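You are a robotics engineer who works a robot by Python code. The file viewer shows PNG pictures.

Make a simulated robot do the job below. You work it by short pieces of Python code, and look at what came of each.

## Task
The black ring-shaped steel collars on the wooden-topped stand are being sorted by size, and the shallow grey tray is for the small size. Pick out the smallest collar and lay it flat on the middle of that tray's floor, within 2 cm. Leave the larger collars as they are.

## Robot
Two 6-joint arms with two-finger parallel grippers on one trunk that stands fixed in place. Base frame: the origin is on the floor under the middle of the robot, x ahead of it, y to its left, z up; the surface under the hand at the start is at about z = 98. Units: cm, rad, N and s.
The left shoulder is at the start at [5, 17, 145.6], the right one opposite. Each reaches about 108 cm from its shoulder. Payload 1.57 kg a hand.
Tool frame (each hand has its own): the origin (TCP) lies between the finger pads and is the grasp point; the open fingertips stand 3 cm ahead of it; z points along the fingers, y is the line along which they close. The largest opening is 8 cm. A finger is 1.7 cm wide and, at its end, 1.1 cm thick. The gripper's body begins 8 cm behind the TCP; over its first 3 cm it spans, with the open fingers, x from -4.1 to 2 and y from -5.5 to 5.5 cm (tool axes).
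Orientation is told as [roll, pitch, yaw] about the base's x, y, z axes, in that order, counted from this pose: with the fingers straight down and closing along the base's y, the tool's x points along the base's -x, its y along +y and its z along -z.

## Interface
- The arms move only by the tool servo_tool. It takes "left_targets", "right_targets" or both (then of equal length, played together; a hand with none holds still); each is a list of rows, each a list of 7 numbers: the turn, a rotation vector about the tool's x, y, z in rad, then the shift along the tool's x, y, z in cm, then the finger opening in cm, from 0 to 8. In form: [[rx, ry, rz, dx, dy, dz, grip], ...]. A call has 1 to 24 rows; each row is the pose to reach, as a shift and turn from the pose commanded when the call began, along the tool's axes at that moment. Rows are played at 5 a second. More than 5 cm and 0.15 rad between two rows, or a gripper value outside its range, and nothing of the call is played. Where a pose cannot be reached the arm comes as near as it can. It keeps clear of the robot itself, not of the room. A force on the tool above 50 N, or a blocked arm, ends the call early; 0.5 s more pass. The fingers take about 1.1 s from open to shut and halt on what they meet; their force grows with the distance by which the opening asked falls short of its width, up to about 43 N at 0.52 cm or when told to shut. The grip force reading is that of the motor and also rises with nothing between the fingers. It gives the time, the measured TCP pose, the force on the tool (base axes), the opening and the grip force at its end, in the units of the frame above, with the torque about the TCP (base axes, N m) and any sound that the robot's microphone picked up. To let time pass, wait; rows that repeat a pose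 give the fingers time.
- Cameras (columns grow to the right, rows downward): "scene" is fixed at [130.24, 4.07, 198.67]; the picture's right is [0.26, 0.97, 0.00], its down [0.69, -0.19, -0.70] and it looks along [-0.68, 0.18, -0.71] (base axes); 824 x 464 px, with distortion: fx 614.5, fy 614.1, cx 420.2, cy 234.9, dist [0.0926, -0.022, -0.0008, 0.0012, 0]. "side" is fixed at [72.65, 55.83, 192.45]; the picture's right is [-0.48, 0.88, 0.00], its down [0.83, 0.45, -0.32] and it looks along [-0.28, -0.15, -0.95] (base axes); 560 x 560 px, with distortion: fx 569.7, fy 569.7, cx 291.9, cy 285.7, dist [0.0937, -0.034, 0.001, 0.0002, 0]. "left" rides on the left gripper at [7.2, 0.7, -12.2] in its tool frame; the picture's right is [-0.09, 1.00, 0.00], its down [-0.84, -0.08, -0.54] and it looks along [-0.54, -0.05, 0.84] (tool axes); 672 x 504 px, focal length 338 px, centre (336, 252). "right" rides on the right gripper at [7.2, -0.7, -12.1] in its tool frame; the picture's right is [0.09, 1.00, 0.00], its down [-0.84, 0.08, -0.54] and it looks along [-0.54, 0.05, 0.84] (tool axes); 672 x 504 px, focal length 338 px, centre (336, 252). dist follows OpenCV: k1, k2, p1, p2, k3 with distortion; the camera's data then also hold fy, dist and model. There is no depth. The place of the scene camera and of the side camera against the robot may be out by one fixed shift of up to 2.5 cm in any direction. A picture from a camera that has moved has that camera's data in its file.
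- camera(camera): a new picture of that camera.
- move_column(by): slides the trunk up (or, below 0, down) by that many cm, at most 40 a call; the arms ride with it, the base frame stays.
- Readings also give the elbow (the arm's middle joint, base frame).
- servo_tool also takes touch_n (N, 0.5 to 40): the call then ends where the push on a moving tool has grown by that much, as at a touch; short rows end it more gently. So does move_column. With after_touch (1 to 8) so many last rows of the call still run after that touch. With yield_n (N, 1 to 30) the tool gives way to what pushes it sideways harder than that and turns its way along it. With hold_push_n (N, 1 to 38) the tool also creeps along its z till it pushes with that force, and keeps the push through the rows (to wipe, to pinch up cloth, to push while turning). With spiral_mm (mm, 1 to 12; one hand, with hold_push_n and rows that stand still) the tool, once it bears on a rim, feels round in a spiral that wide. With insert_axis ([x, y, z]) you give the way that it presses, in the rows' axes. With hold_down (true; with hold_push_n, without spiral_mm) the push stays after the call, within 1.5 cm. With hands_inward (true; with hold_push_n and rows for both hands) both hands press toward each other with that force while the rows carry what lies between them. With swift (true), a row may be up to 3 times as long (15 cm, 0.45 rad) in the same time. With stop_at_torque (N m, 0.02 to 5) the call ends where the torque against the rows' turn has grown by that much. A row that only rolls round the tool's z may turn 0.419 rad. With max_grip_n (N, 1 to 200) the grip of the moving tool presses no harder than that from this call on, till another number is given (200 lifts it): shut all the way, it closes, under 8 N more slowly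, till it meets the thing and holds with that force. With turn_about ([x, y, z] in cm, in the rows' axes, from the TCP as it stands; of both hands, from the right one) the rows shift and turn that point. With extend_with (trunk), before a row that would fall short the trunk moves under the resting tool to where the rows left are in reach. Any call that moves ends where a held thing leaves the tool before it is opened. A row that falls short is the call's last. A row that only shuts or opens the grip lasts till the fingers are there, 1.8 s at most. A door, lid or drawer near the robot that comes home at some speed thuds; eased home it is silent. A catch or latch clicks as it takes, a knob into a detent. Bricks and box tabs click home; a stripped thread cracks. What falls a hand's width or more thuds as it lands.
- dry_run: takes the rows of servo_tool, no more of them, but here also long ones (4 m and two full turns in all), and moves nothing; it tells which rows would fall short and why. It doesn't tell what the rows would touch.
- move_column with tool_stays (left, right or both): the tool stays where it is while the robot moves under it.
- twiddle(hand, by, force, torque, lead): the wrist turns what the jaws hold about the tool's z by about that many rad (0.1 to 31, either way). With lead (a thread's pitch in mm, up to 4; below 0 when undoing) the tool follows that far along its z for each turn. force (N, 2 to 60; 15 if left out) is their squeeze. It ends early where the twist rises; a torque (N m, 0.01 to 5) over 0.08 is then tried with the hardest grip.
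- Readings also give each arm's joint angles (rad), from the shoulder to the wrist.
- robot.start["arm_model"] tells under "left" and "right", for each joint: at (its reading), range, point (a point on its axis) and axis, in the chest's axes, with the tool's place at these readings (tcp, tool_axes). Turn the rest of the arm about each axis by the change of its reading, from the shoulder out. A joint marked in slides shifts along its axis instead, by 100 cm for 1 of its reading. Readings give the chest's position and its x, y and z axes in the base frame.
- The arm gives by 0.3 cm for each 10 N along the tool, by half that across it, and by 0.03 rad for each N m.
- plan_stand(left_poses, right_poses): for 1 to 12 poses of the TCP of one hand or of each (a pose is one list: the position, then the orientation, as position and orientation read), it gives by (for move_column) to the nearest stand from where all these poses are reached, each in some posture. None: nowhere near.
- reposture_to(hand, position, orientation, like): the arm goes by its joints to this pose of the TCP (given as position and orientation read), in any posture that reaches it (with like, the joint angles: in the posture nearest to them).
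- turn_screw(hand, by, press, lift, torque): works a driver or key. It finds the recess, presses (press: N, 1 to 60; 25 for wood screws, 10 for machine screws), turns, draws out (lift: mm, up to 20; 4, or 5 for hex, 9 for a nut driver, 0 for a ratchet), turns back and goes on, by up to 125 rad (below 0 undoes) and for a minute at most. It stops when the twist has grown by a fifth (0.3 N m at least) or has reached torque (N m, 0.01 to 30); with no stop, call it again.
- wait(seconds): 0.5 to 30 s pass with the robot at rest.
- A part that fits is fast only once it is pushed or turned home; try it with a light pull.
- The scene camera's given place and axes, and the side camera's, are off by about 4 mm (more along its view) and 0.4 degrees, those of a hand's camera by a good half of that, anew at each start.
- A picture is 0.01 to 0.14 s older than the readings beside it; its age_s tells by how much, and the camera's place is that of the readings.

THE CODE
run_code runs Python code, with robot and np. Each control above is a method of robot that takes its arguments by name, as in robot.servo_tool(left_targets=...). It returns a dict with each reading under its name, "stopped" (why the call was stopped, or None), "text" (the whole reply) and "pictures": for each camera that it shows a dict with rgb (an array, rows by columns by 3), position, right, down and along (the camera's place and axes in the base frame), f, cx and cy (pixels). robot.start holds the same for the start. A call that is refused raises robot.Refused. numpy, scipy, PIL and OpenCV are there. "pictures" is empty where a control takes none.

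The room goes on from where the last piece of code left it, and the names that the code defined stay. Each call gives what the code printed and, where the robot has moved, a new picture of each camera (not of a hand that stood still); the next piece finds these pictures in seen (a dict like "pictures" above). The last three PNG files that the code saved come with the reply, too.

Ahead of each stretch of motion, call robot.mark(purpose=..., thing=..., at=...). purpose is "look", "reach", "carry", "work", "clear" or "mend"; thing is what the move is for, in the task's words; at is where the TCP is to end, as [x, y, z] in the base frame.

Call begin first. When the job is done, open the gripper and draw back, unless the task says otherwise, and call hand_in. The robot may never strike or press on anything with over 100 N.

Request:
begin()

```text
The code runs in /workdir/runs/start0.
t: 0.0
left_position: [21.95, 63.2, 123.5]
left_orientation: [-0.001, 0.0, 0.0]
left_force: [-0.5, 0.2, 0.6]
left_wrist_torque: [0.0, 0.03, 0.06]
left_gripper_width: 7.98
left_grasp_force: 0.0
left_joint angles: [1.218, 0.0, 0.054, 0.037, 0.0, -1.571, -1.218]
left_elbow: [18.75, 53.95, 145.68]
right_position: [69.52, -1.25, 123.56]
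right_orientation: [-0.002, 0.0, 0.0]
right_force: [0.1, -0.3, -0.1]
right_wrist_torque: [0.0, 0.01, 0.03]
right_gripper_width: 8.01
right_grasp_force: 0.1
right_joint angles: [-0.237, 0.0, 0.119, 0.145, 0.0, -1.571, 0.237]
right_elbow: [59.79, -3.65, 145.64]
trunk travel left (down, up): [-96.1, 0.9]
chest position: [0.01, 0.11, 145.46]
chest axes: [[1.0, 0.0, -0.0001], [0.0, 1.0, -0.0009], [0.0001, 0.0009, 1.0]]
at 0 s; pictures: scene, right, left, side
```

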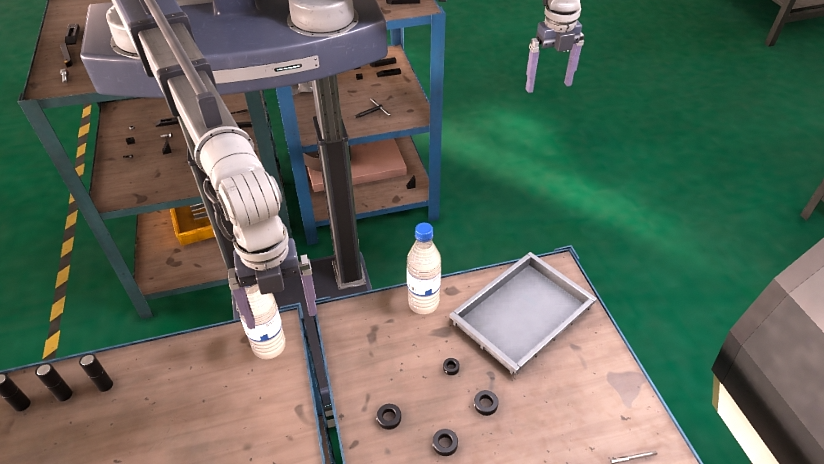

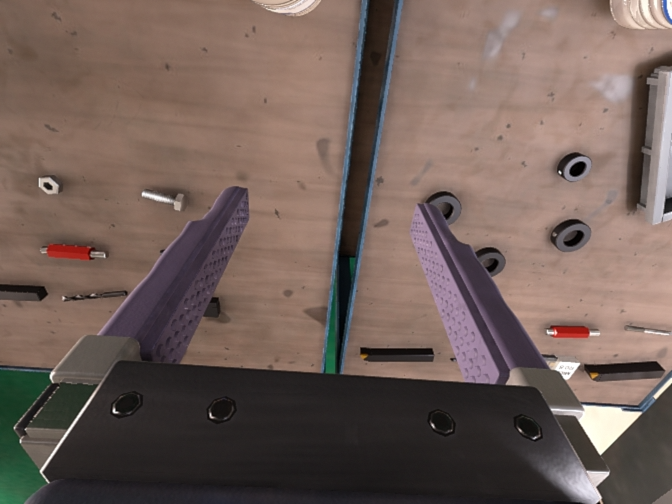

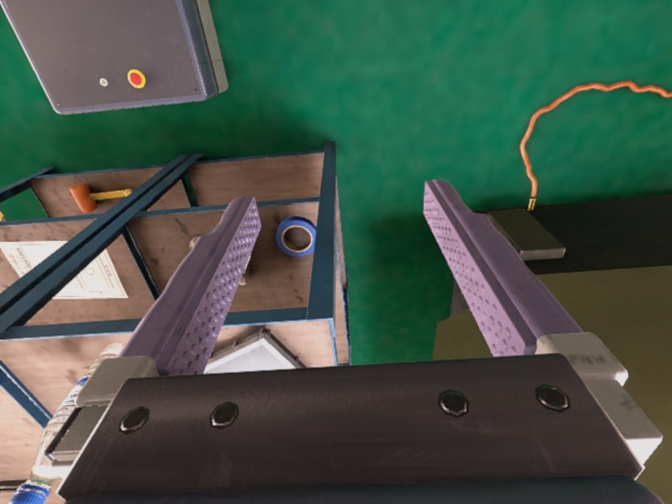

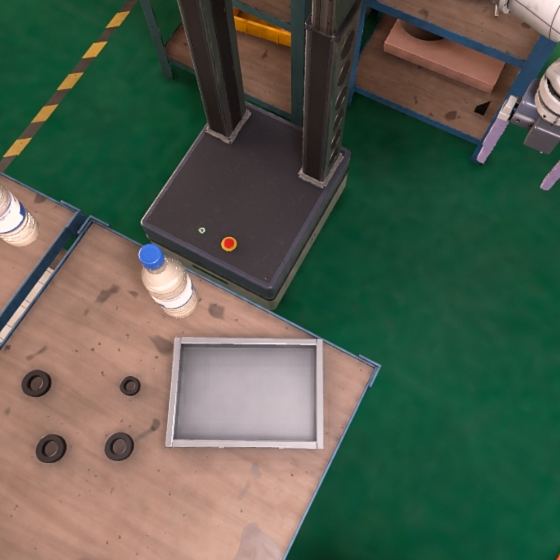

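```python
import cv2
from PIL import Image
P=robot.start['pictures']
for k,v in P.items():
    print(k,{a:b for a,b in v.items() if a!='rgb'})
print(robot.start['arm_model'])
def crop(p,x0,y0,x1,y1,s,name):
    im=Image.fromarray(p['rgb']).crop((x0,y0,x1,y1)).resize(((x1-x0)*s,(y1-y0)*s),Image.BICUBIC); im.save(name)
crop(P['scene'],360,230,620,464,4,'a.png')
crop(P['side'],0,320,340,480,4,'b.png')
crop(P['right'],412,40,672,300,4,'c.png')
```

```text
scene {'position': array([130.24,   4.07, 198.67]), 'right': array([0.2613, 0.9653, 0.    ]), 'down': array([ 0.6899, -0.1867, -0.6994]), 'along': array([-0.6751,  0.1827, -0.7148]), 'f': 614.5, 'cx': 420.2, 'cy': 234.9, 'fy': 614.1, 'dist': array([ 0.0926, -0.022 , -0.0008,  0.0012,  0.    ]), 'model': 'radial', 'age_s': 0.049}
right {'position': array([ 62.32,  -1.93, 135.75]), 'right': array([-0.0929,  0.9956, -0.0011]), 'down': array([0.8357, 0.0786, 0.5435]), 'along': array([ 0.5412,  0.0496, -0.8395]), 'f': 337.9, 'cx': 336.0, 'cy': 252.0, 'age_s': 0.037}
left {'position': array([ 14.7 ,  63.83, 135.57]), 'right': array([0.0917, 0.9958, 0.0014]), 'down': array([ 0.8366, -0.0777,  0.5422]), 'along': array([ 0.5401, -0.0486, -0.8402]), 'f': 337.9, 'cx': 336.0, 'cy': 252.0, 'age_s': 0.055}
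side {'position': array([ 72.65,  55.83, 192.45]), 'right': array([-0.4781,  0.8783,  0.    ]), 'down': array([ 0.8325,  0.4531, -0.3189]), 'along': array([-0.2801, -0.1524, -0.9478]), 'f': 569.7, 'cx': 291.9, 'cy': 285.7, 'fy': 569.7, 'dist': array([ 0.0937, -0.034 ,  0.001 ,  0.0002,  0.    ]), 'model': 'radial', 'age_s': 0.025}
{'left': {'at': [1.21789, 0.0, 0.05498, 0.03648, 0.0, -1.57097, -1.21789], 'range': [[-1.8675, 1.8675], [0.0, 0.0], [0.0, 0.24435], [0.0, 0.24435], [-2.86234, 2.86234], [-2.00713, 2.00713], [-3.00197, 3.00197]], 'point': [[4.99, 16.89, -10.92], [4.99, 16.88, 0.08], [16.57, 48.31, 0.11], [18.52, 53.61, 0.12], [18.52, 53.61, 0.12], [21.97, 62.99, 0.12], [21.97, 63.0, -6.38]], 'axis': [[-0.0001, -0.0009, 1.0], [0.0, 0.0, 0.0], [0.3456, 0.9384, 0.0008], [0.3456, 0.9384, 0.0008], [-0.3456, -0.9384, -0.0008], [0.9384, -0.3456, -0.0003], [0.0, -0.0008, 1.0]], 'slides': [False, False, True, True, False, False, False], 'tcp': [21.97, 63.01, -21.88], 'tool_axes': [[-1.0, 0.0, 0.0], [0.0, 1.0, 0.0008], [0.0, 0.0008, -1.0]]}, 'right': {'at': [-0.23684, 0.0, 0.11903, 0.14539, 0.0, -1.5708, 0.23667], 'range': [[-1.8675, 1.8675], [0.0, 0.0], [0.0, 0.24435], [0.0, 0.24435], [-2.86234, 2.86234], [-2.00713, 2.00713], [-3.00197, 3.00197]], 'point': [[4.99, -17.11, -10.95], [4.99, -17.12, 0.05], [43.78, -7.76, 0.07], [59.86, -3.88, 0.07], [59.86, -3.88, 0.07], [69.58, -1.54, 0.07], [69.58, -1.53, -6.43]], 'axis': [[0.0001, 0.0009, -1.0], [0.0, 0.0, 0.0], [0.9721, 0.2346, 0.0003], [0.9721, 0.2346, 0.0003], [0.9721, 0.2346, 0.0003], [0.2346, -0.9721, -0.0008], [0.0001, 0.0008, -1.0]], 'slides': [False, False, True, True, False, False, False], 'tcp': [69.58, -1.52, -21.93], 'tool_axes': [[-1.0, -0.0001, -0.0001], [-0.0001, 1.0, 0.0008], [0.0001, 0.0008, -1.0]]}}
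at 0 s; pictures: a.png, b.png, c.png
```

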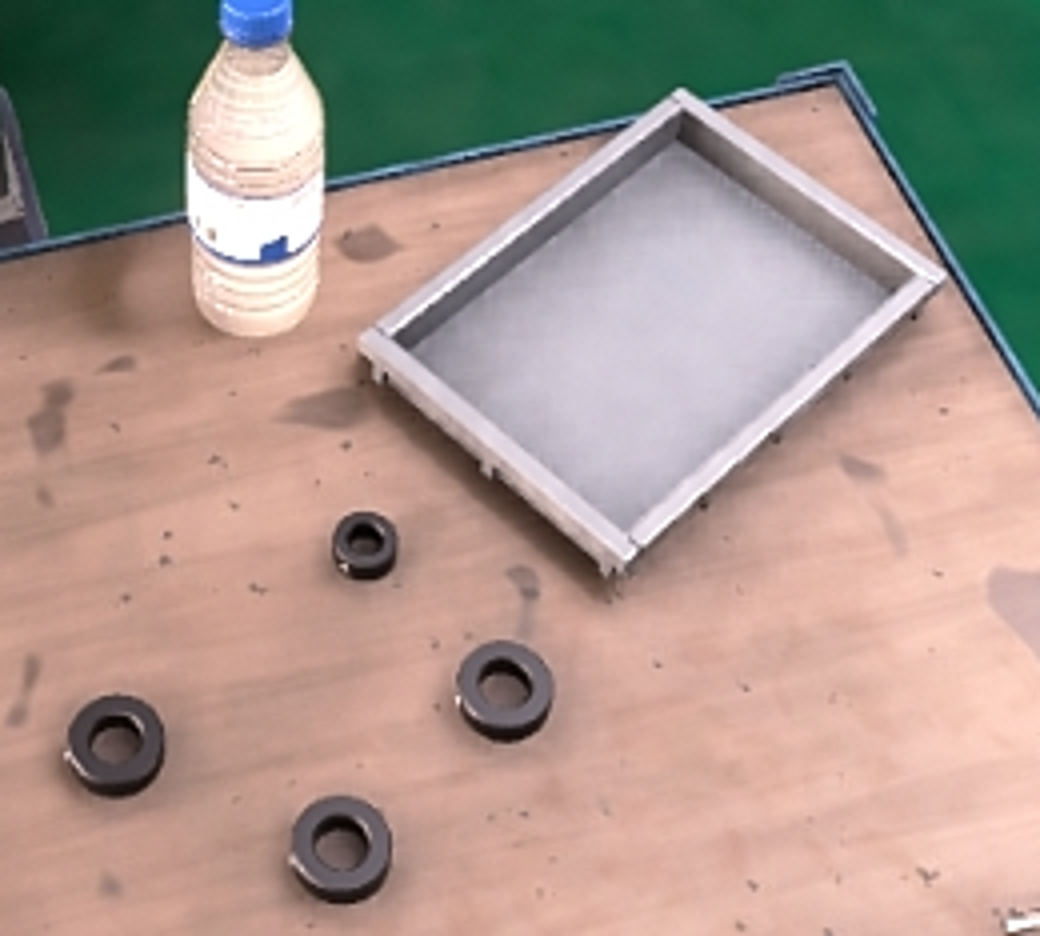

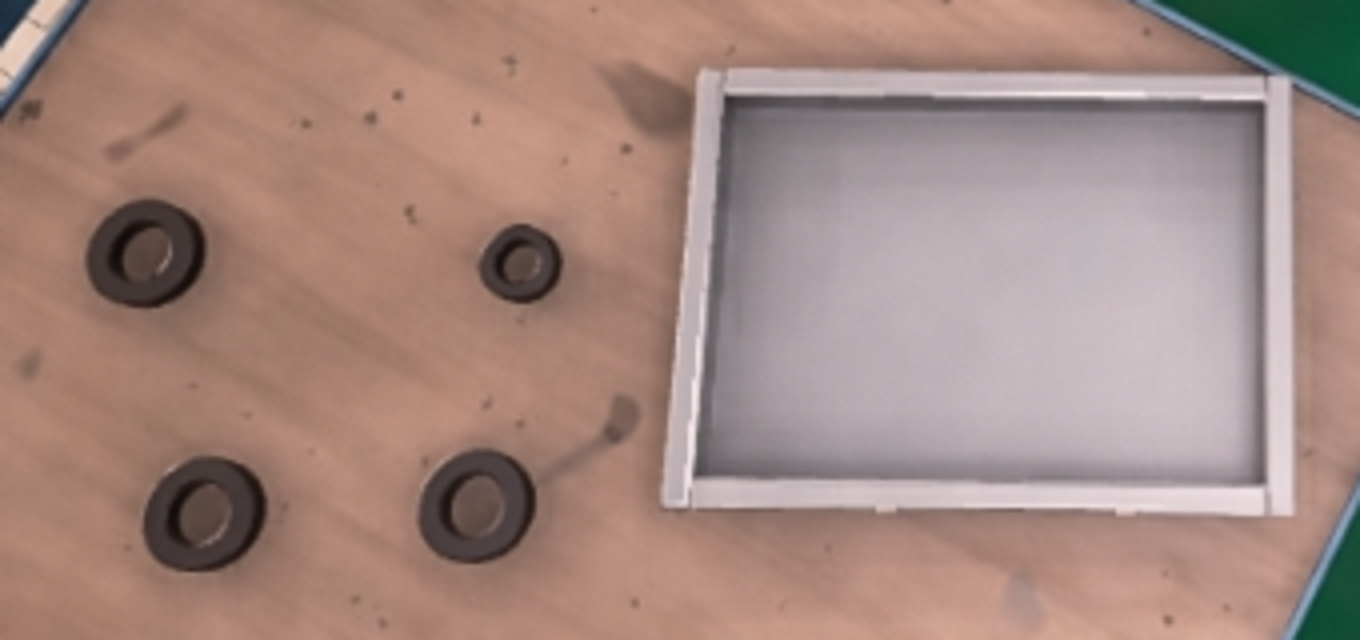

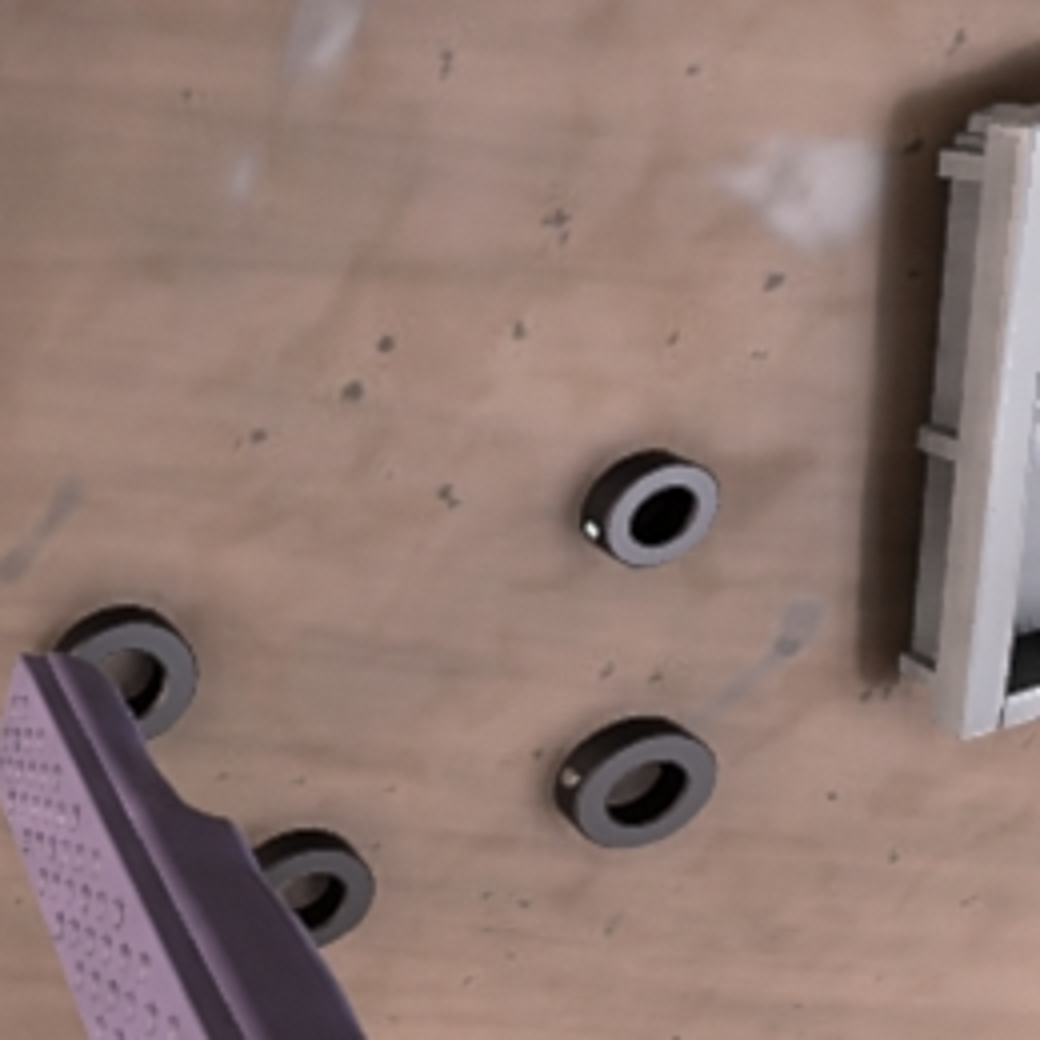

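```python
from scipy.optimize import least_squares
from scipy.spatial.transform import Rotation as Rot
def ray(p,u,v):
    K=np.array([[p['f'],0,p['cx']],[0,p.get('fy',p['f']),p['cy']],[0,0,1]])
    x,y=cv2.undistortPoints(np.array([[[u,v]]],float),K,np.array(p.get('dist',np.zeros(5)),float))[0,0]
    d=x*np.array(p['right'])+y*np.array(p['down'])+np.array(p['along']); return d/np.linalg.norm(d)
def onz(p,u,v,z,sh=0):
    d=ray(p,u,v); o=np.array(p['position'])+sh; return o+d*(z-o[2])/d[2]
def proj(p,X,sh=0):
    R=np.array([p['right'],p['down'],p['along']]); c=(np.atleast_2d(X)-p['position']-sh)@R.T
    K=np.array([[p['f'],0,p['cx']],[0,p.get('fy',p['f']),p['cy']],[0,0,1]])
    return cv2.projectPoints(c.astype(float),np.zeros(3),np.zeros(3),K,np.array(p.get('dist',np.zeros(5)),float))[0][:,0]
def tri(L):
    A=np.zeros((3,3));b=np.zeros(3)
    for o,d in L:
        M=np.eye(3)-np.outer(d,d);A+=M;b+=M@o
    X=np.linalg.solve(A,b); return X,[round(float(np.linalg.norm(np.cross(X-o,d))),2) for o,d in L]
org={'scene':(360,230),'side':(0,320),'right':(412,40)}
obs={
'small':{'scene':(365,540),'side':(517,264),'right':(663,514)},
'c2':{'scene':(505,684),'side':(474,508),'right':(647,793)},
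'c3':{'scene':(115,738),'side':(141,254)},
'c4':{'scene':(341,843),'side':(200,516)},
'spot1':{'scene':(166,535),'side':(397,95),'right':(386,344)},
'spot2':{'scene':(164,559),'side':(370,118),'right':(351,390)},
'spot3':{'scene':(125,598),'side':(306,124),'right':(259,436)},
'spot4':{'scene':(346,445),'side':(626,149),'right':(773,282)},
'spot5':{'scene':(527,590),'side':(616,431),'right':(791,643)},
'spot6':{'scene':(657,664),'side':(635,602),'right':(832,796)},
'spot7':{'scene':(257,589),'side':(409,213),'right':(447,495)},
'tA':{'scene':(357,340),'side':(699,68),'right':(988,124)},
'tB':{'scene':(623,563),'side':(662,506),'right':(964,738)},
'tC':{'scene':(947,277),'side':(1294,514)},
'tD':{'scene':(680,88),'side':(1291,77)},
'fD':{'scene':(677,138),'side':(1259,114)},
}
px={n:{c:(org[c][0]+z[0]/4,org[c][1]+z[1]/4) for c,z in o.items()} for n,o in obs.items()}
px['cap']={'scene':(424.5,228.5),'side':(150.5,255)}
for n,o in px.items():
    print(n,np.round(tri([(P[c]['position'],ray(P[c],*o[c])) for c in ('scene','side')])[0],2),tri([(P[c]['position'],ray(P[c],*o[c])) for c in ('scene','side')])[1], 'right@98',np.round(onz(P['right'],*o['right'],98),2) if 'right' in o else '')
names=list(px)
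def res(x,shared):
    sh={'scene':x[:3],'side':x[:3]+x[3:6],'right':np.zeros(3)}
    r=[]
    for i,n in enumerate(names):
        X=x[6+3*i:9+3*i]
        for c,uv in px[n].items(): r+=list((proj(P[c],X,sh[c])[0]-uv)/0.5)
    r+=list(x[:3]/1.5)+list(x[3:6]/(0.8 if shared else 2.5))
    return r
x0=np.concatenate([np.zeros(6)]+[tri([(P[c]['position'],ray(P[c],*px[n][c])) for c in px[n]])[0] for n in names])
for shd in (1,0):
    s=least_squares(res,x0,args=(shd,)); print(s.x[:6].round(2),s.cost)
    E={n:s.x[6+3*i:9+3*i] for i,n in enumerate(names)}
    for n in E: print(n,E[n].round(2))
```

```text
small [ 72.3   26.12 101.17] [0.55, 0.55] right@98 [72.71 26.83 98.  ]
c2 [ 80.7  29.9 101.1] [0.54, 0.54] right@98 [81.66 30.77 98.  ]
c3 [ 78.78  12.92 100.99] [0.6, 0.6] right@98 
c4 [ 85.71  20.93 100.92] [0.56, 0.56] right@98 
spot1 [68.86 17.54 99.87] [0.53, 0.53] right@98 [68.91 17.21 98.  ]
spot2 [70.15 17.15 99.96] [0.56, 0.56] right@98 [70.17 16.7  98.  ]
spot3 [71.56 14.97 99.81] [0.56, 0.56] right@98 [71.62 14.6  98.  ]
spot4 [ 66.36  27.03 100.03] [0.53, 0.53] right@98 [66.46 26.7  98.  ]
spot5 [75.87 32.77 99.85] [0.53, 0.53] right@98 [76.2  32.61 98.  ]
spot6 [80.83 36.98 99.96] [0.45, 0.45] right@98 [81.21 36.79 98.  ]
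spot7 [72.67 20.83 99.91] [0.48, 0.48] right@98 [72.75 20.45 98.  ]
tA [ 62.43  28.65 102.72] [0.48, 0.48] right@98 [62.48 30.07 98.  ]
tB [ 77.25  36.53 102.74] [0.5, 0.5] right@98 [78.79 39.76 98.  ]
tC [ 66.29  57.6  103.03] [0.44, 0.44] right@98 
tD [ 51.52  49.76 103.32] [0.51, 0.51] right@98 
fD [ 53.04  49.22 101.21] [0.47, 0.47] right@98 
cap [ 56.45  25.3  121.35] [0.56, 0.56] right@98 
[ 0.6  -0.04 -1.75 -0.81 -0.48  0.7 ] 21.235859954101286
small [72.37 25.8  99.35]
c2 [80.92 29.56 99.38]
c3 [78.96 12.52 99.25]
c4 [85.92 20.54 99.16]
spot1 [68.93 17.17 98.06]
spot2 [70.2  16.72 98.  ]
spot3 [71.65 14.59 98.  ]
spot4 [66.45 26.65 98.1 ]
spot5 [76.09 32.44 98.16]
spot6 [81.07 36.63 98.15]
spot7 [72.76 20.44 98.04]
tA [ 62.45  28.14 100.34]
tB [ 77.42  36.25 101.14]
tC [ 66.3   57.44 100.89]
tD [ 51.44  49.55 101.27]
fD [52.97 49.   99.15]
cap [ 56.49  24.95 119.62]
[ 0.99  0.   -1.42 -1.14 -0.18  0.73] 20.16394071676327
small [72.43 25.96 99.13]
c2 [81.03 29.74 99.17]
c3 [79.06 12.61 99.04]
c4 [86.06 20.67 98.95]
spot1 [68.97 17.29 97.83]
spot2 [70.25 16.83 97.78]
spot3 [71.7  14.69 97.77]
spot4 [66.47 26.82 97.87]
spot5 [76.17 32.65 97.93]
spot6 [81.18 36.86 97.93]
spot7 [72.82 20.57 97.81]
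tA [ 62.45  28.32 100.13]
tB [ 77.51  36.48 100.93]
tC [ 66.32  57.79 100.66]
tD [ 51.36  49.86 101.04]
fD [52.9  49.31 98.91]
cap [ 56.45  25.11 119.51]
at 0 s; pictures: none, as the robot has not moved
```

```python
R0=np.diag([-1.,1,-1])
def Rm(o): return Rot.from_euler('xyz',o).as_matrix()@R0
def rows_for(p0,o0,pts):
    Ra=Rm(o0); out=[]
    for p,o,g in pts:
        out.append([*Rot.from_matrix(Ra.T@Rm(o)).as_rotvec(),*(Ra.T@(np.array(p)-p0)),g])
    return [[float(a) for a in r] for r in out]
p0=np.array(robot.start['right_position']);o0=robot.start['right_orientation']
print(robot.dry_run(right_targets=rows_for(p0,o0,[([72.4,25.8,z],[0,0,0.3],6) for z in (123.5,121,118,114,108,101.3)]))['text'])
print(robot.plan_stand(right_poses=[[72.4,25.8,101.3,0,0,0.3],[64.4,42.9,102,0,0,0.3]])['text'])
print(robot.plan_stand(right_poses=[[72.4,25.8,101.3,0,0,0.3],[64.4,42.9,108,0,0,0.3]])['text'])
crop(P['scene'],120,40,460,370,3,'a.png')
crop(P['side'],440,0,560,200,5,'b.png')
crop(P['scene'],490,0,620,110,7,'c.png')
print(onz(P['scene'],268,345,98,np.array([.6,0,-1.75])),onz(P['scene'],424,302,98,np.array([.6,0,-1.75])))
```

```text
right hand would fall short: row 2, 3, 4, 5, 6 (row 2: the arm can't take that pose from this posture; short by 2.6 cm and 0.0 rad; no clear posture reaches the last pose from here; with extend_with the robot looks for a place from which the rows are in reach)
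by: None
by: None
[58.17517088 -6.29643556 98.        ] [56.04917136 25.10887791 98.        ]
at 0 s; pictures: scene, side, a.png, b.png, c.png
```

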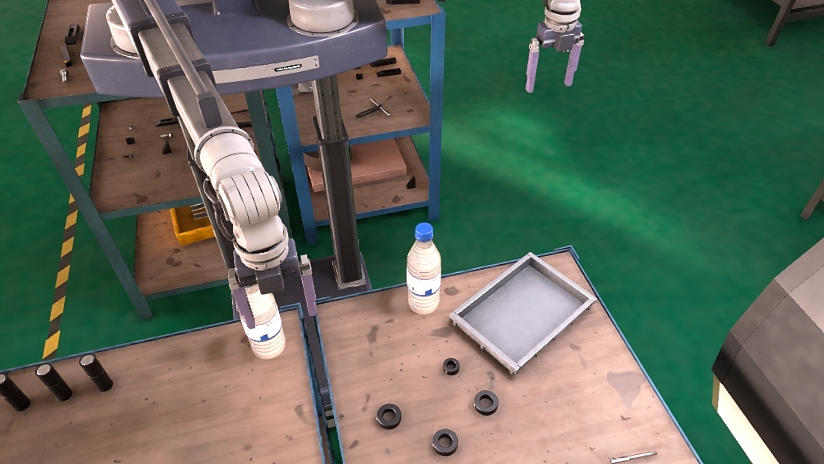

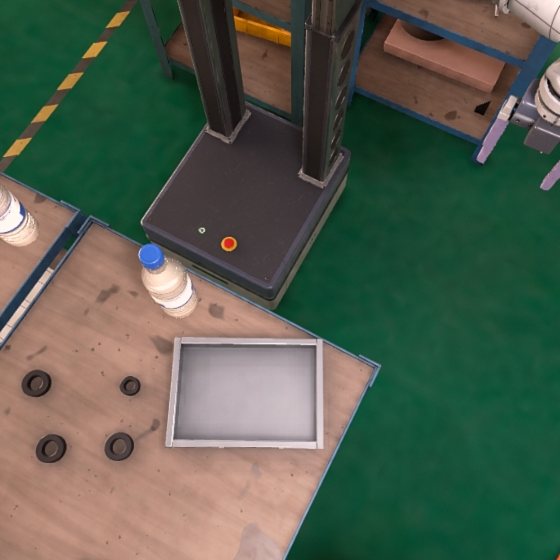

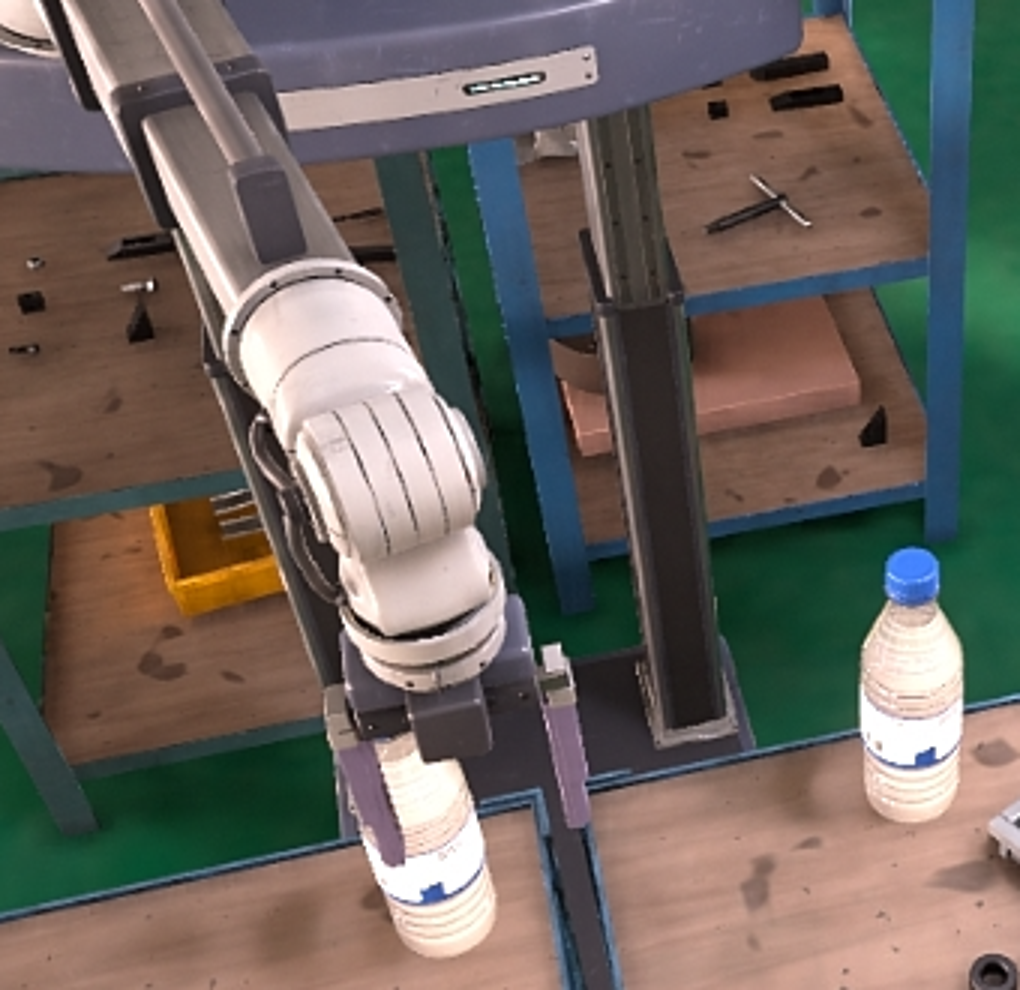

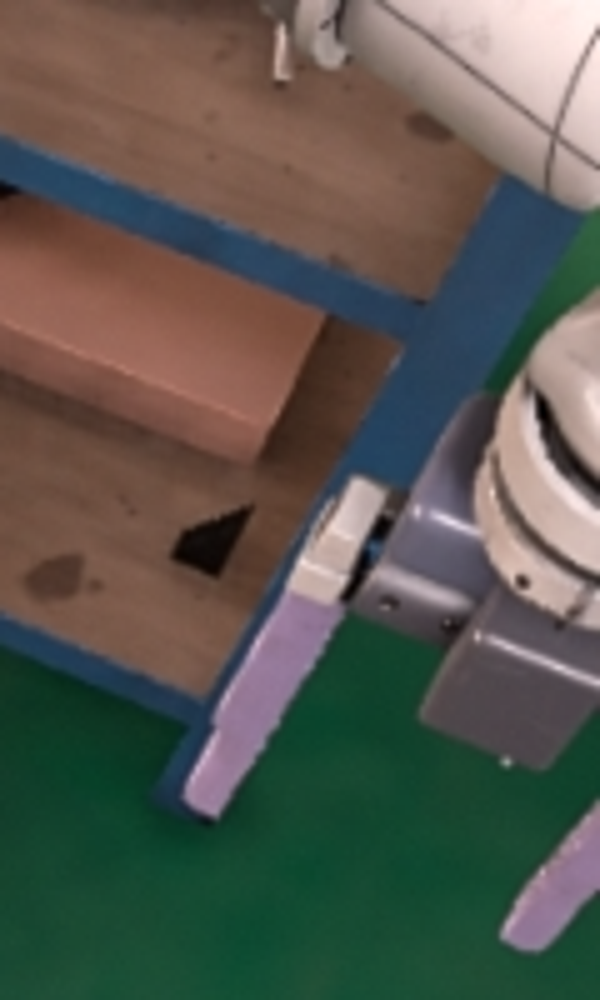

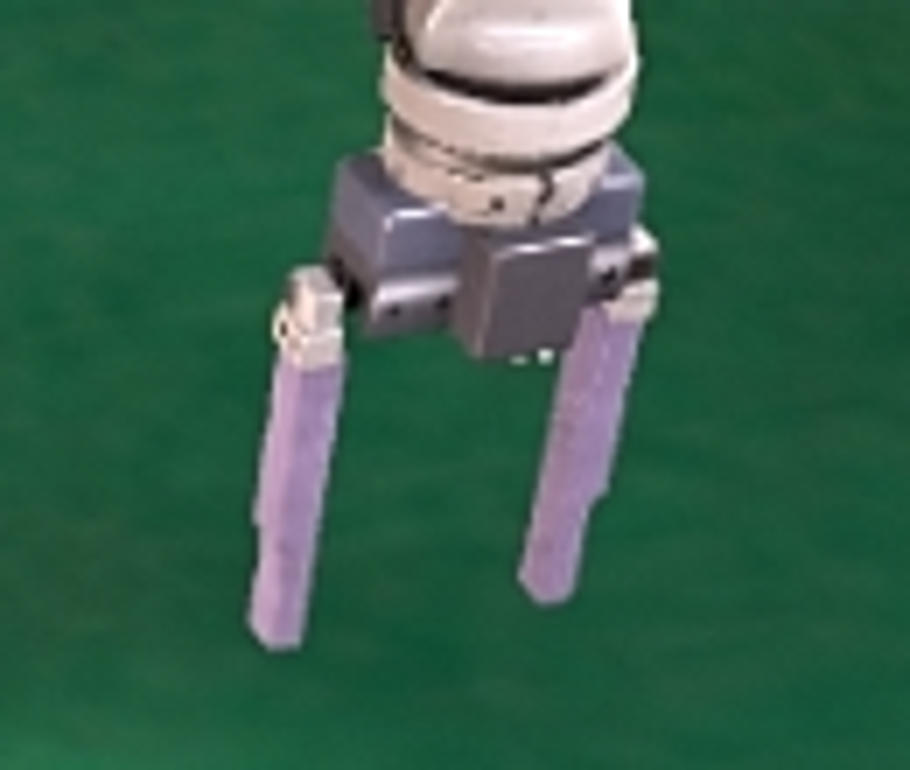

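```python
print(robot.plan_stand(right_poses=[[72.4,25.8,101.3,0,0,0.],[64.4,42.9,101.3,0,0,0.]])['text'])
print(robot.dry_run(right_targets=rows_for(p0,o0,[([72.4,25.8,p0[2]],[0,0,0.],6),([64.4,42.9,p0[2]],[0,0,0.],6)]))['text'])
p=P['right']
print('screw',onz(p,412+592/4,40+530/4,98.65), 'ctr',onz(p,412+663/4,40+514/4,99.3))
for z in [(718,492),(608,535),(680,463),(645,566)]: print(onz(p,412+z[0]/4,40+z[1]/4,99.3))
for z in [(716,768),(578,815),(665,736),(625,848)]: print(onz(p,412+z[0]/4,40+z[1]/4,99.4))
```

```text
by: None
every row is in reach
screw [73.16501696 24.55493675 98.65      ] ctr [72.35152757 25.8387945  99.3       ]
[71.61658523 27.04184442 99.3       ]
[73.07218849 24.60034925 99.3       ]
[70.94681445 25.61617817 99.3       ]
[73.847787   26.05688707 99.3       ]
[79.8858168  31.24490185 99.4       ]
[81.91875325 27.77093986 99.4       ]
[78.96288751 29.14543289 99.4       ]
[82.97031575 29.81937113 99.4       ]
at 0 s; pictures: scene, side
```

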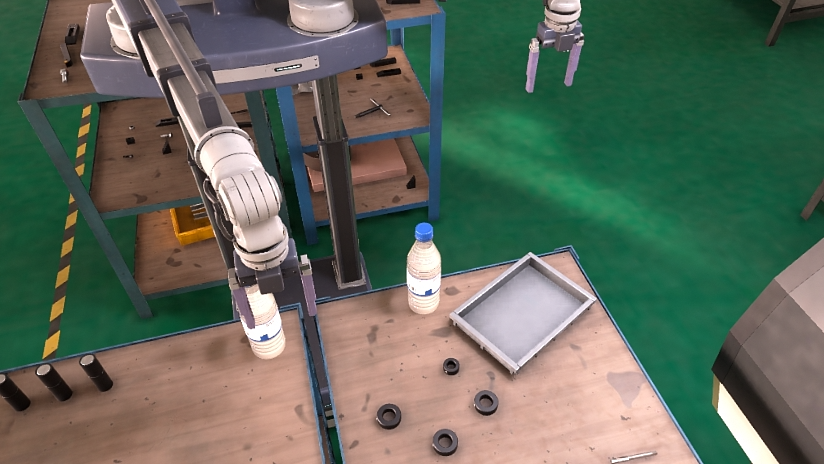

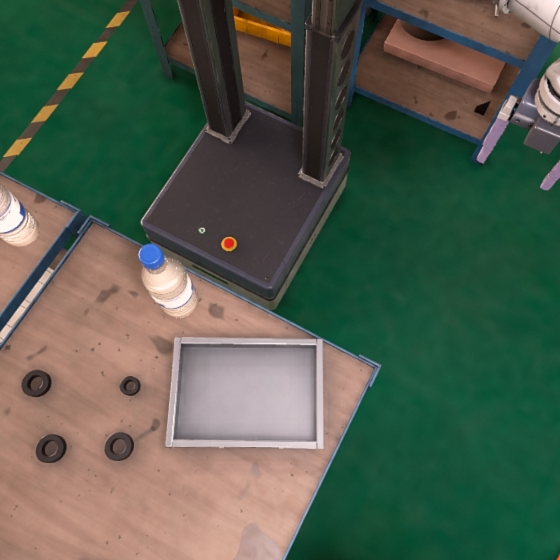

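```python
def glide(p0,o0,p1,o1,g0,g1,n):
    pts=[]
    for i in range(1,n+1):
        t=i/n; s=t*t*(3-2*t)
        pts.append((np.array(p0)+(np.array(p1)-p0)*s, np.array(o0)+(np.array(o1)-o0)*s, g0+(g1-g0)*s))
    return rows_for(np.array(p0),o0,pts)
YAW=-0.2
robot.mark(purpose='reach',thing='smallest collar',at=[72.4,25.8,101.3])
r=robot.servo_tool(right_targets=glide(p0,[0,0,0],[72.4,25.8,p0[2]],[0,0,YAW],8,5.5,11))
print(r['text'])
```

```text
t: 3.5
left_position: [21.94, 63.22, 123.47]
left_orientation: [-0.001, 0.0, 0.0]
left_force: [0.6, -0.4, 0.6]
left_wrist_torque: [0.02, -0.02, -0.03]
left_gripper_width: 7.98
left_grasp_force: 0.1
left_joint angles: [1.218, 0.0, 0.054, 0.037, 0.0, -1.571, -1.218]
left_elbow: [18.75, 53.95, 145.68]
right_position: [72.57, 25.57, 123.49]
right_orientation: [-0.002, -0.004, -0.199]
right_force: [0.4, 0.1, 0.0]
right_wrist_torque: [0.0, 0.01, 0.0]
right_gripper_width: 5.43
right_grasp_force: 0.0
right_joint angles: [-0.562, 0.0, 0.187, 0.211, -0.003, -1.569, 0.761]
right_elbow: [64.1, 20.52, 145.38]
right joints allow a turn about the tool's z of: [2.094, -3.665]
trunk travel left (down, up): [-96.1, 0.9]
chest position: [0.04, 0.22, 145.42]
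chest axes: [[1.0, 0.0, -0.0001], [0.0, 1.0, -0.0012], [0.0001, 0.0012, 1.0]]
at 4 s; pictures: scene, right, side
```

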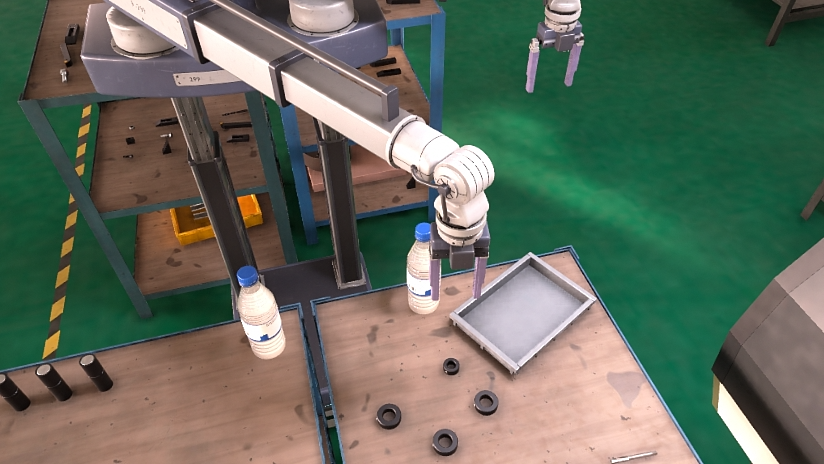

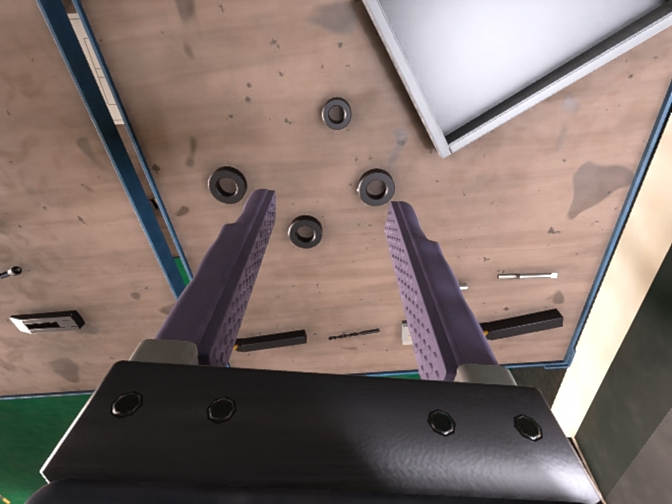

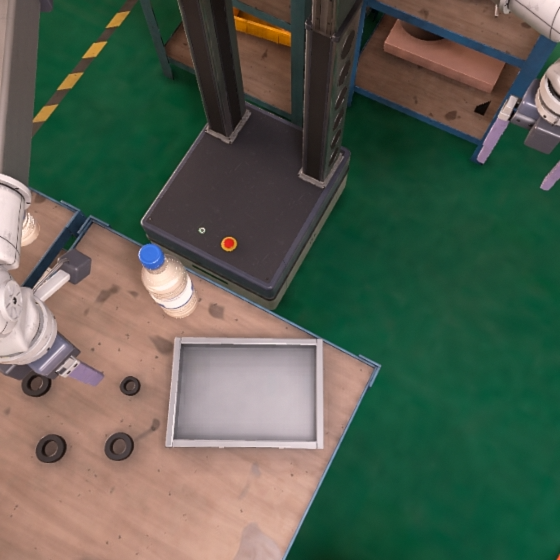

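```python
Q=dict(seen)
crop(Q['right'],230,0,490,220,4,'a.png')
crop(Q['side'],0,170,220,400,4,'b.png')
print(Q['right']['position'])
shs=np.array([-.2,-.5,-1.05])
for uv in [(76,266),(91,259),(73,250),(89,275)]: print(onz(Q['side'],*uv,137,shs))
print(onz(Q['right'],336.5,114,99.3))
```

```text
[ 65.09  26.39 135.55]
[ 64.92098727  26.48528103 137.        ]
[ 63.5871662   27.34887858 137.        ]
[ 63.63729591  25.2157559  137.        ]
[ 65.10146582  28.16494091 137.        ]
[71.93938376 25.5843343  99.3       ]
at 4 s; pictures: a.png, b.png
```

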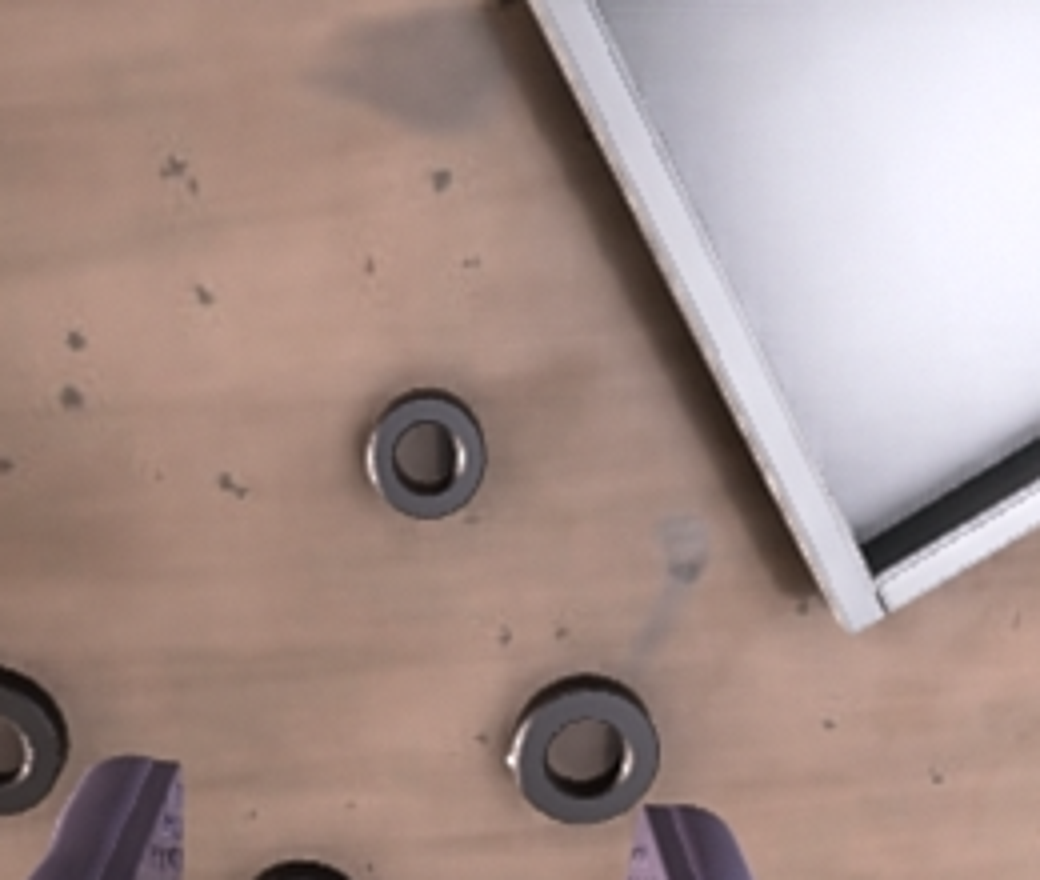

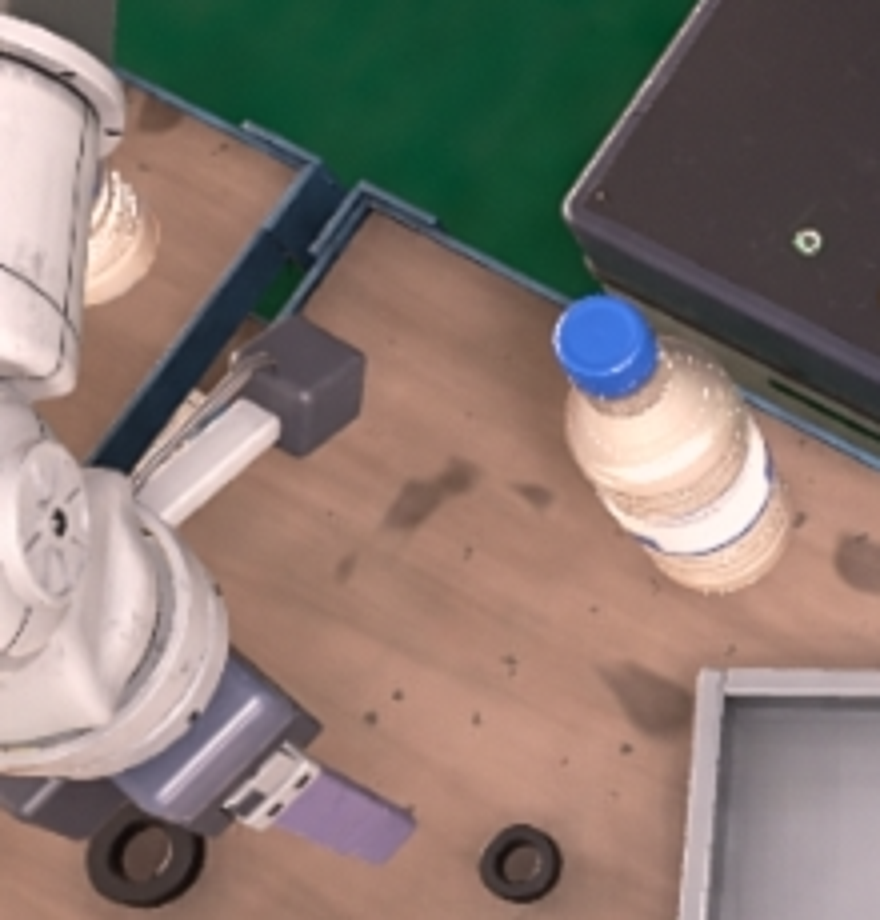

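```python
o2={'small':(428,459),'c2':(587,758),'spot1':(76,341),'spot2':(71,398),'spot3':(4,466),'spot4':(441,180),'spot5':(685,568),'spot6':(828,723),'spot7':(231,485),'tB':(851,634)}
for n,z in o2.items():
    px[n]['r2']=(230+z[0]/4,z[1]/4)
    print(n,tri([(P['right']['position'],ray(P['right'],*px[n]['right'])),(Q['right']['position'],ray(Q['right'],*px[n]['r2']))]))
# fingertip check
Rt=Rm(r['right_orientation']);pt=np.array(r['right_position']);w=r['right_gripper_width']
for sy in (-1,1):
    print(proj(Q['right'],np.array([pt+Rt@np.array([x,sy*w/2,3]) for x in (0.85,0.5,0,-0.5)])))
crop(Q['right'],220,170,460,300,5,'a.png')
```

```text
small (array([72.11625524, 25.61635774, 99.58418779]), [0.15, 0.15])
c2 (array([80.55473385, 29.23789396, 99.70876212]), [0.21, 0.21])
spot1 (array([68.70394774, 17.1275672 , 98.17037369]), [0.18, 0.18])
spot2 (array([69.97738663, 16.65697248, 98.09763426]), [0.17, 0.17])
spot3 (array([71.3927728 , 14.52192534, 98.18759048]), [0.18, 0.18])
spot4 (array([66.26349038, 26.54656157, 98.22536451]), [0.18, 0.18])
spot5 (array([75.86680289, 32.20964764, 98.40932061]), [0.17, 0.17])
spot6 (array([80.76328715, 36.29105392, 98.42828769]), [0.21, 0.21])
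spot7 (array([72.50829461, 20.34556617, 98.17495074]), [0.19, 0.19])
tB (array([ 77.11963755,  35.94374952, 101.42552791]), [0.16, 0.16])
[[281.63261233 193.40154576]
 [281.6004514  200.14093164]
 [281.55577513 209.50292991]
 [281.5125262  218.5658267 ]]
[[393.85670271 202.96078108]
 [392.54938031 209.48426563]
 [390.73251019 218.55037221]
 [388.97279167 227.3312946 ]]
at 4 s; pictures: a.png
```

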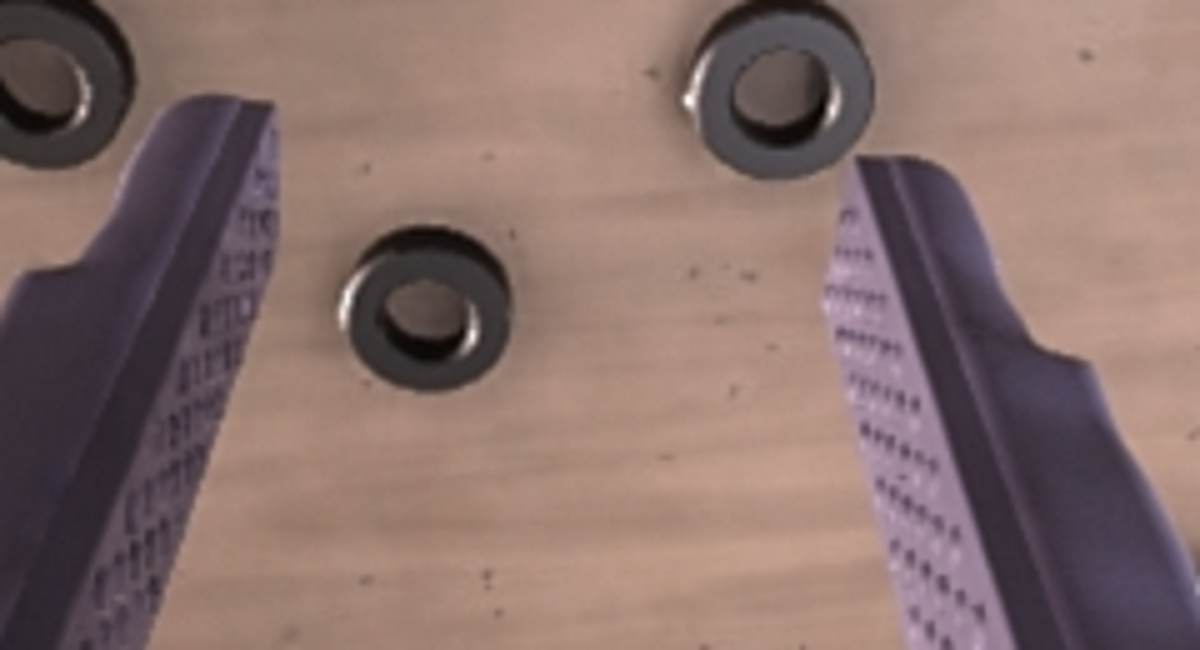

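```python
r=robot.move_column(by=-19.5)
print(r['text'])
```

```text
t: 6.2
left_position: [21.96, 63.24, 103.88]
left_orientation: [-0.001, 0.0, 0.0]
left_force: [0.7, 0.2, 0.5]
left_wrist_torque: [0.01, 0.01, -0.02]
left_gripper_width: 7.98
left_grasp_force: 0.1
left_joint angles: [1.218, 0.0, 0.054, 0.037, 0.0, -1.571, -1.218]
left_elbow: [18.38, 53.4, 126.1]
right_position: [72.48, 25.43, 104.07]
right_orientation: [-0.002, -0.004, -0.199]
right_force: [-0.3, -0.3, -0.7]
right_wrist_torque: [0.05, 0.0, 0.0]
right_gripper_width: 5.43
right_grasp_force: 0.2
right_joint angles: [-0.562, 0.0, 0.187, 0.211, -0.003, -1.569, 0.759]
right_elbow: [63.94, 19.96, 126.22]
trunk travel left (down, up): [-76.6, 20.4]
chest position: [-0.1, 0.18, 126.03]
chest axes: [[1.0, 0.0, -0.0001], [0.0, 1.0, -0.0012], [0.0001, 0.0012, 1.0]]
at 6 s; pictures: scene, right, left, side
```

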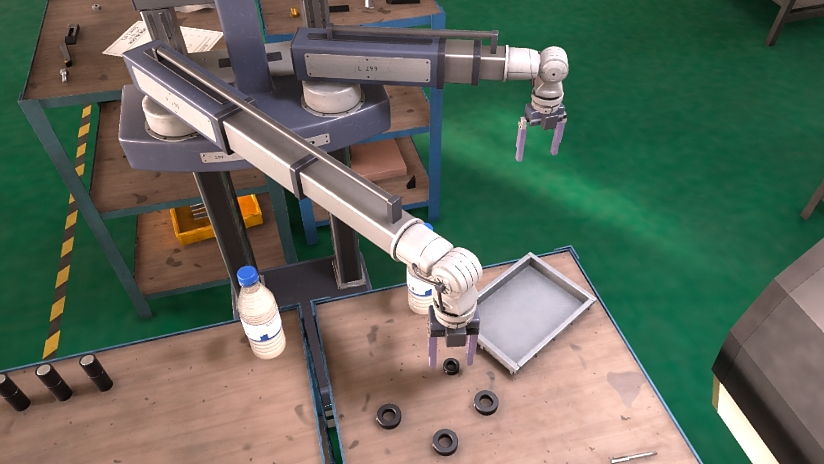

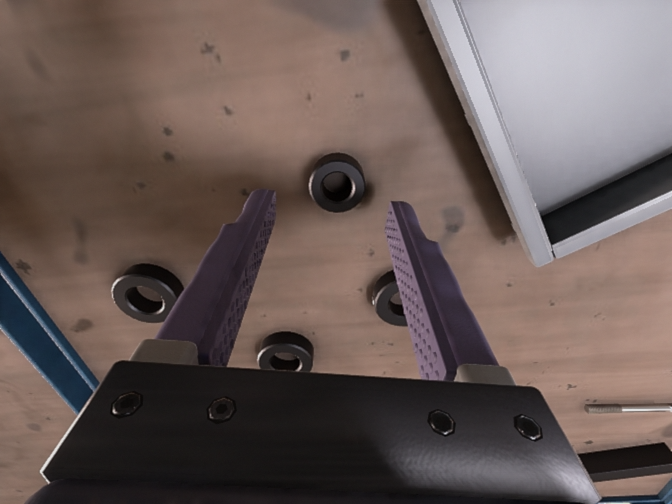

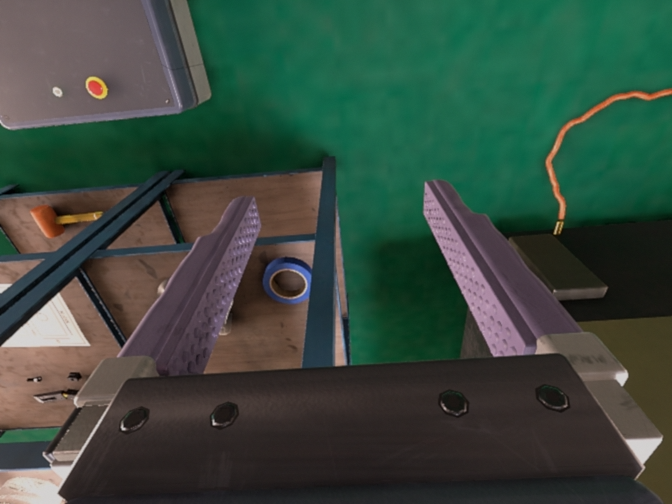

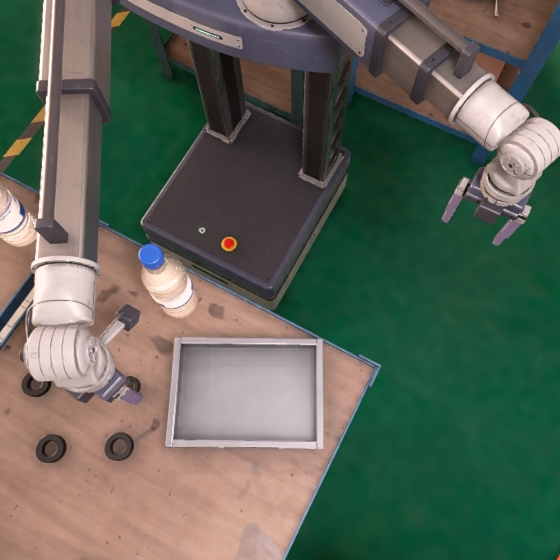

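```python
S=dict(seen)
crop(S['right'],130,20,570,290,3,'a.png')
crop(S['scene'],410,320,500,390,10,'b.png')
crop(S['side'],90,350,170,420,10,'c.png')
print(S['right']['position'])
print(onz(S['right'],336.5,186,99.5))
```

```text
[ 65.19  26.24 116.09]
[71.8831958 25.5048912 99.5      ]
at 6 s; pictures: a.png, b.png, c.png
```

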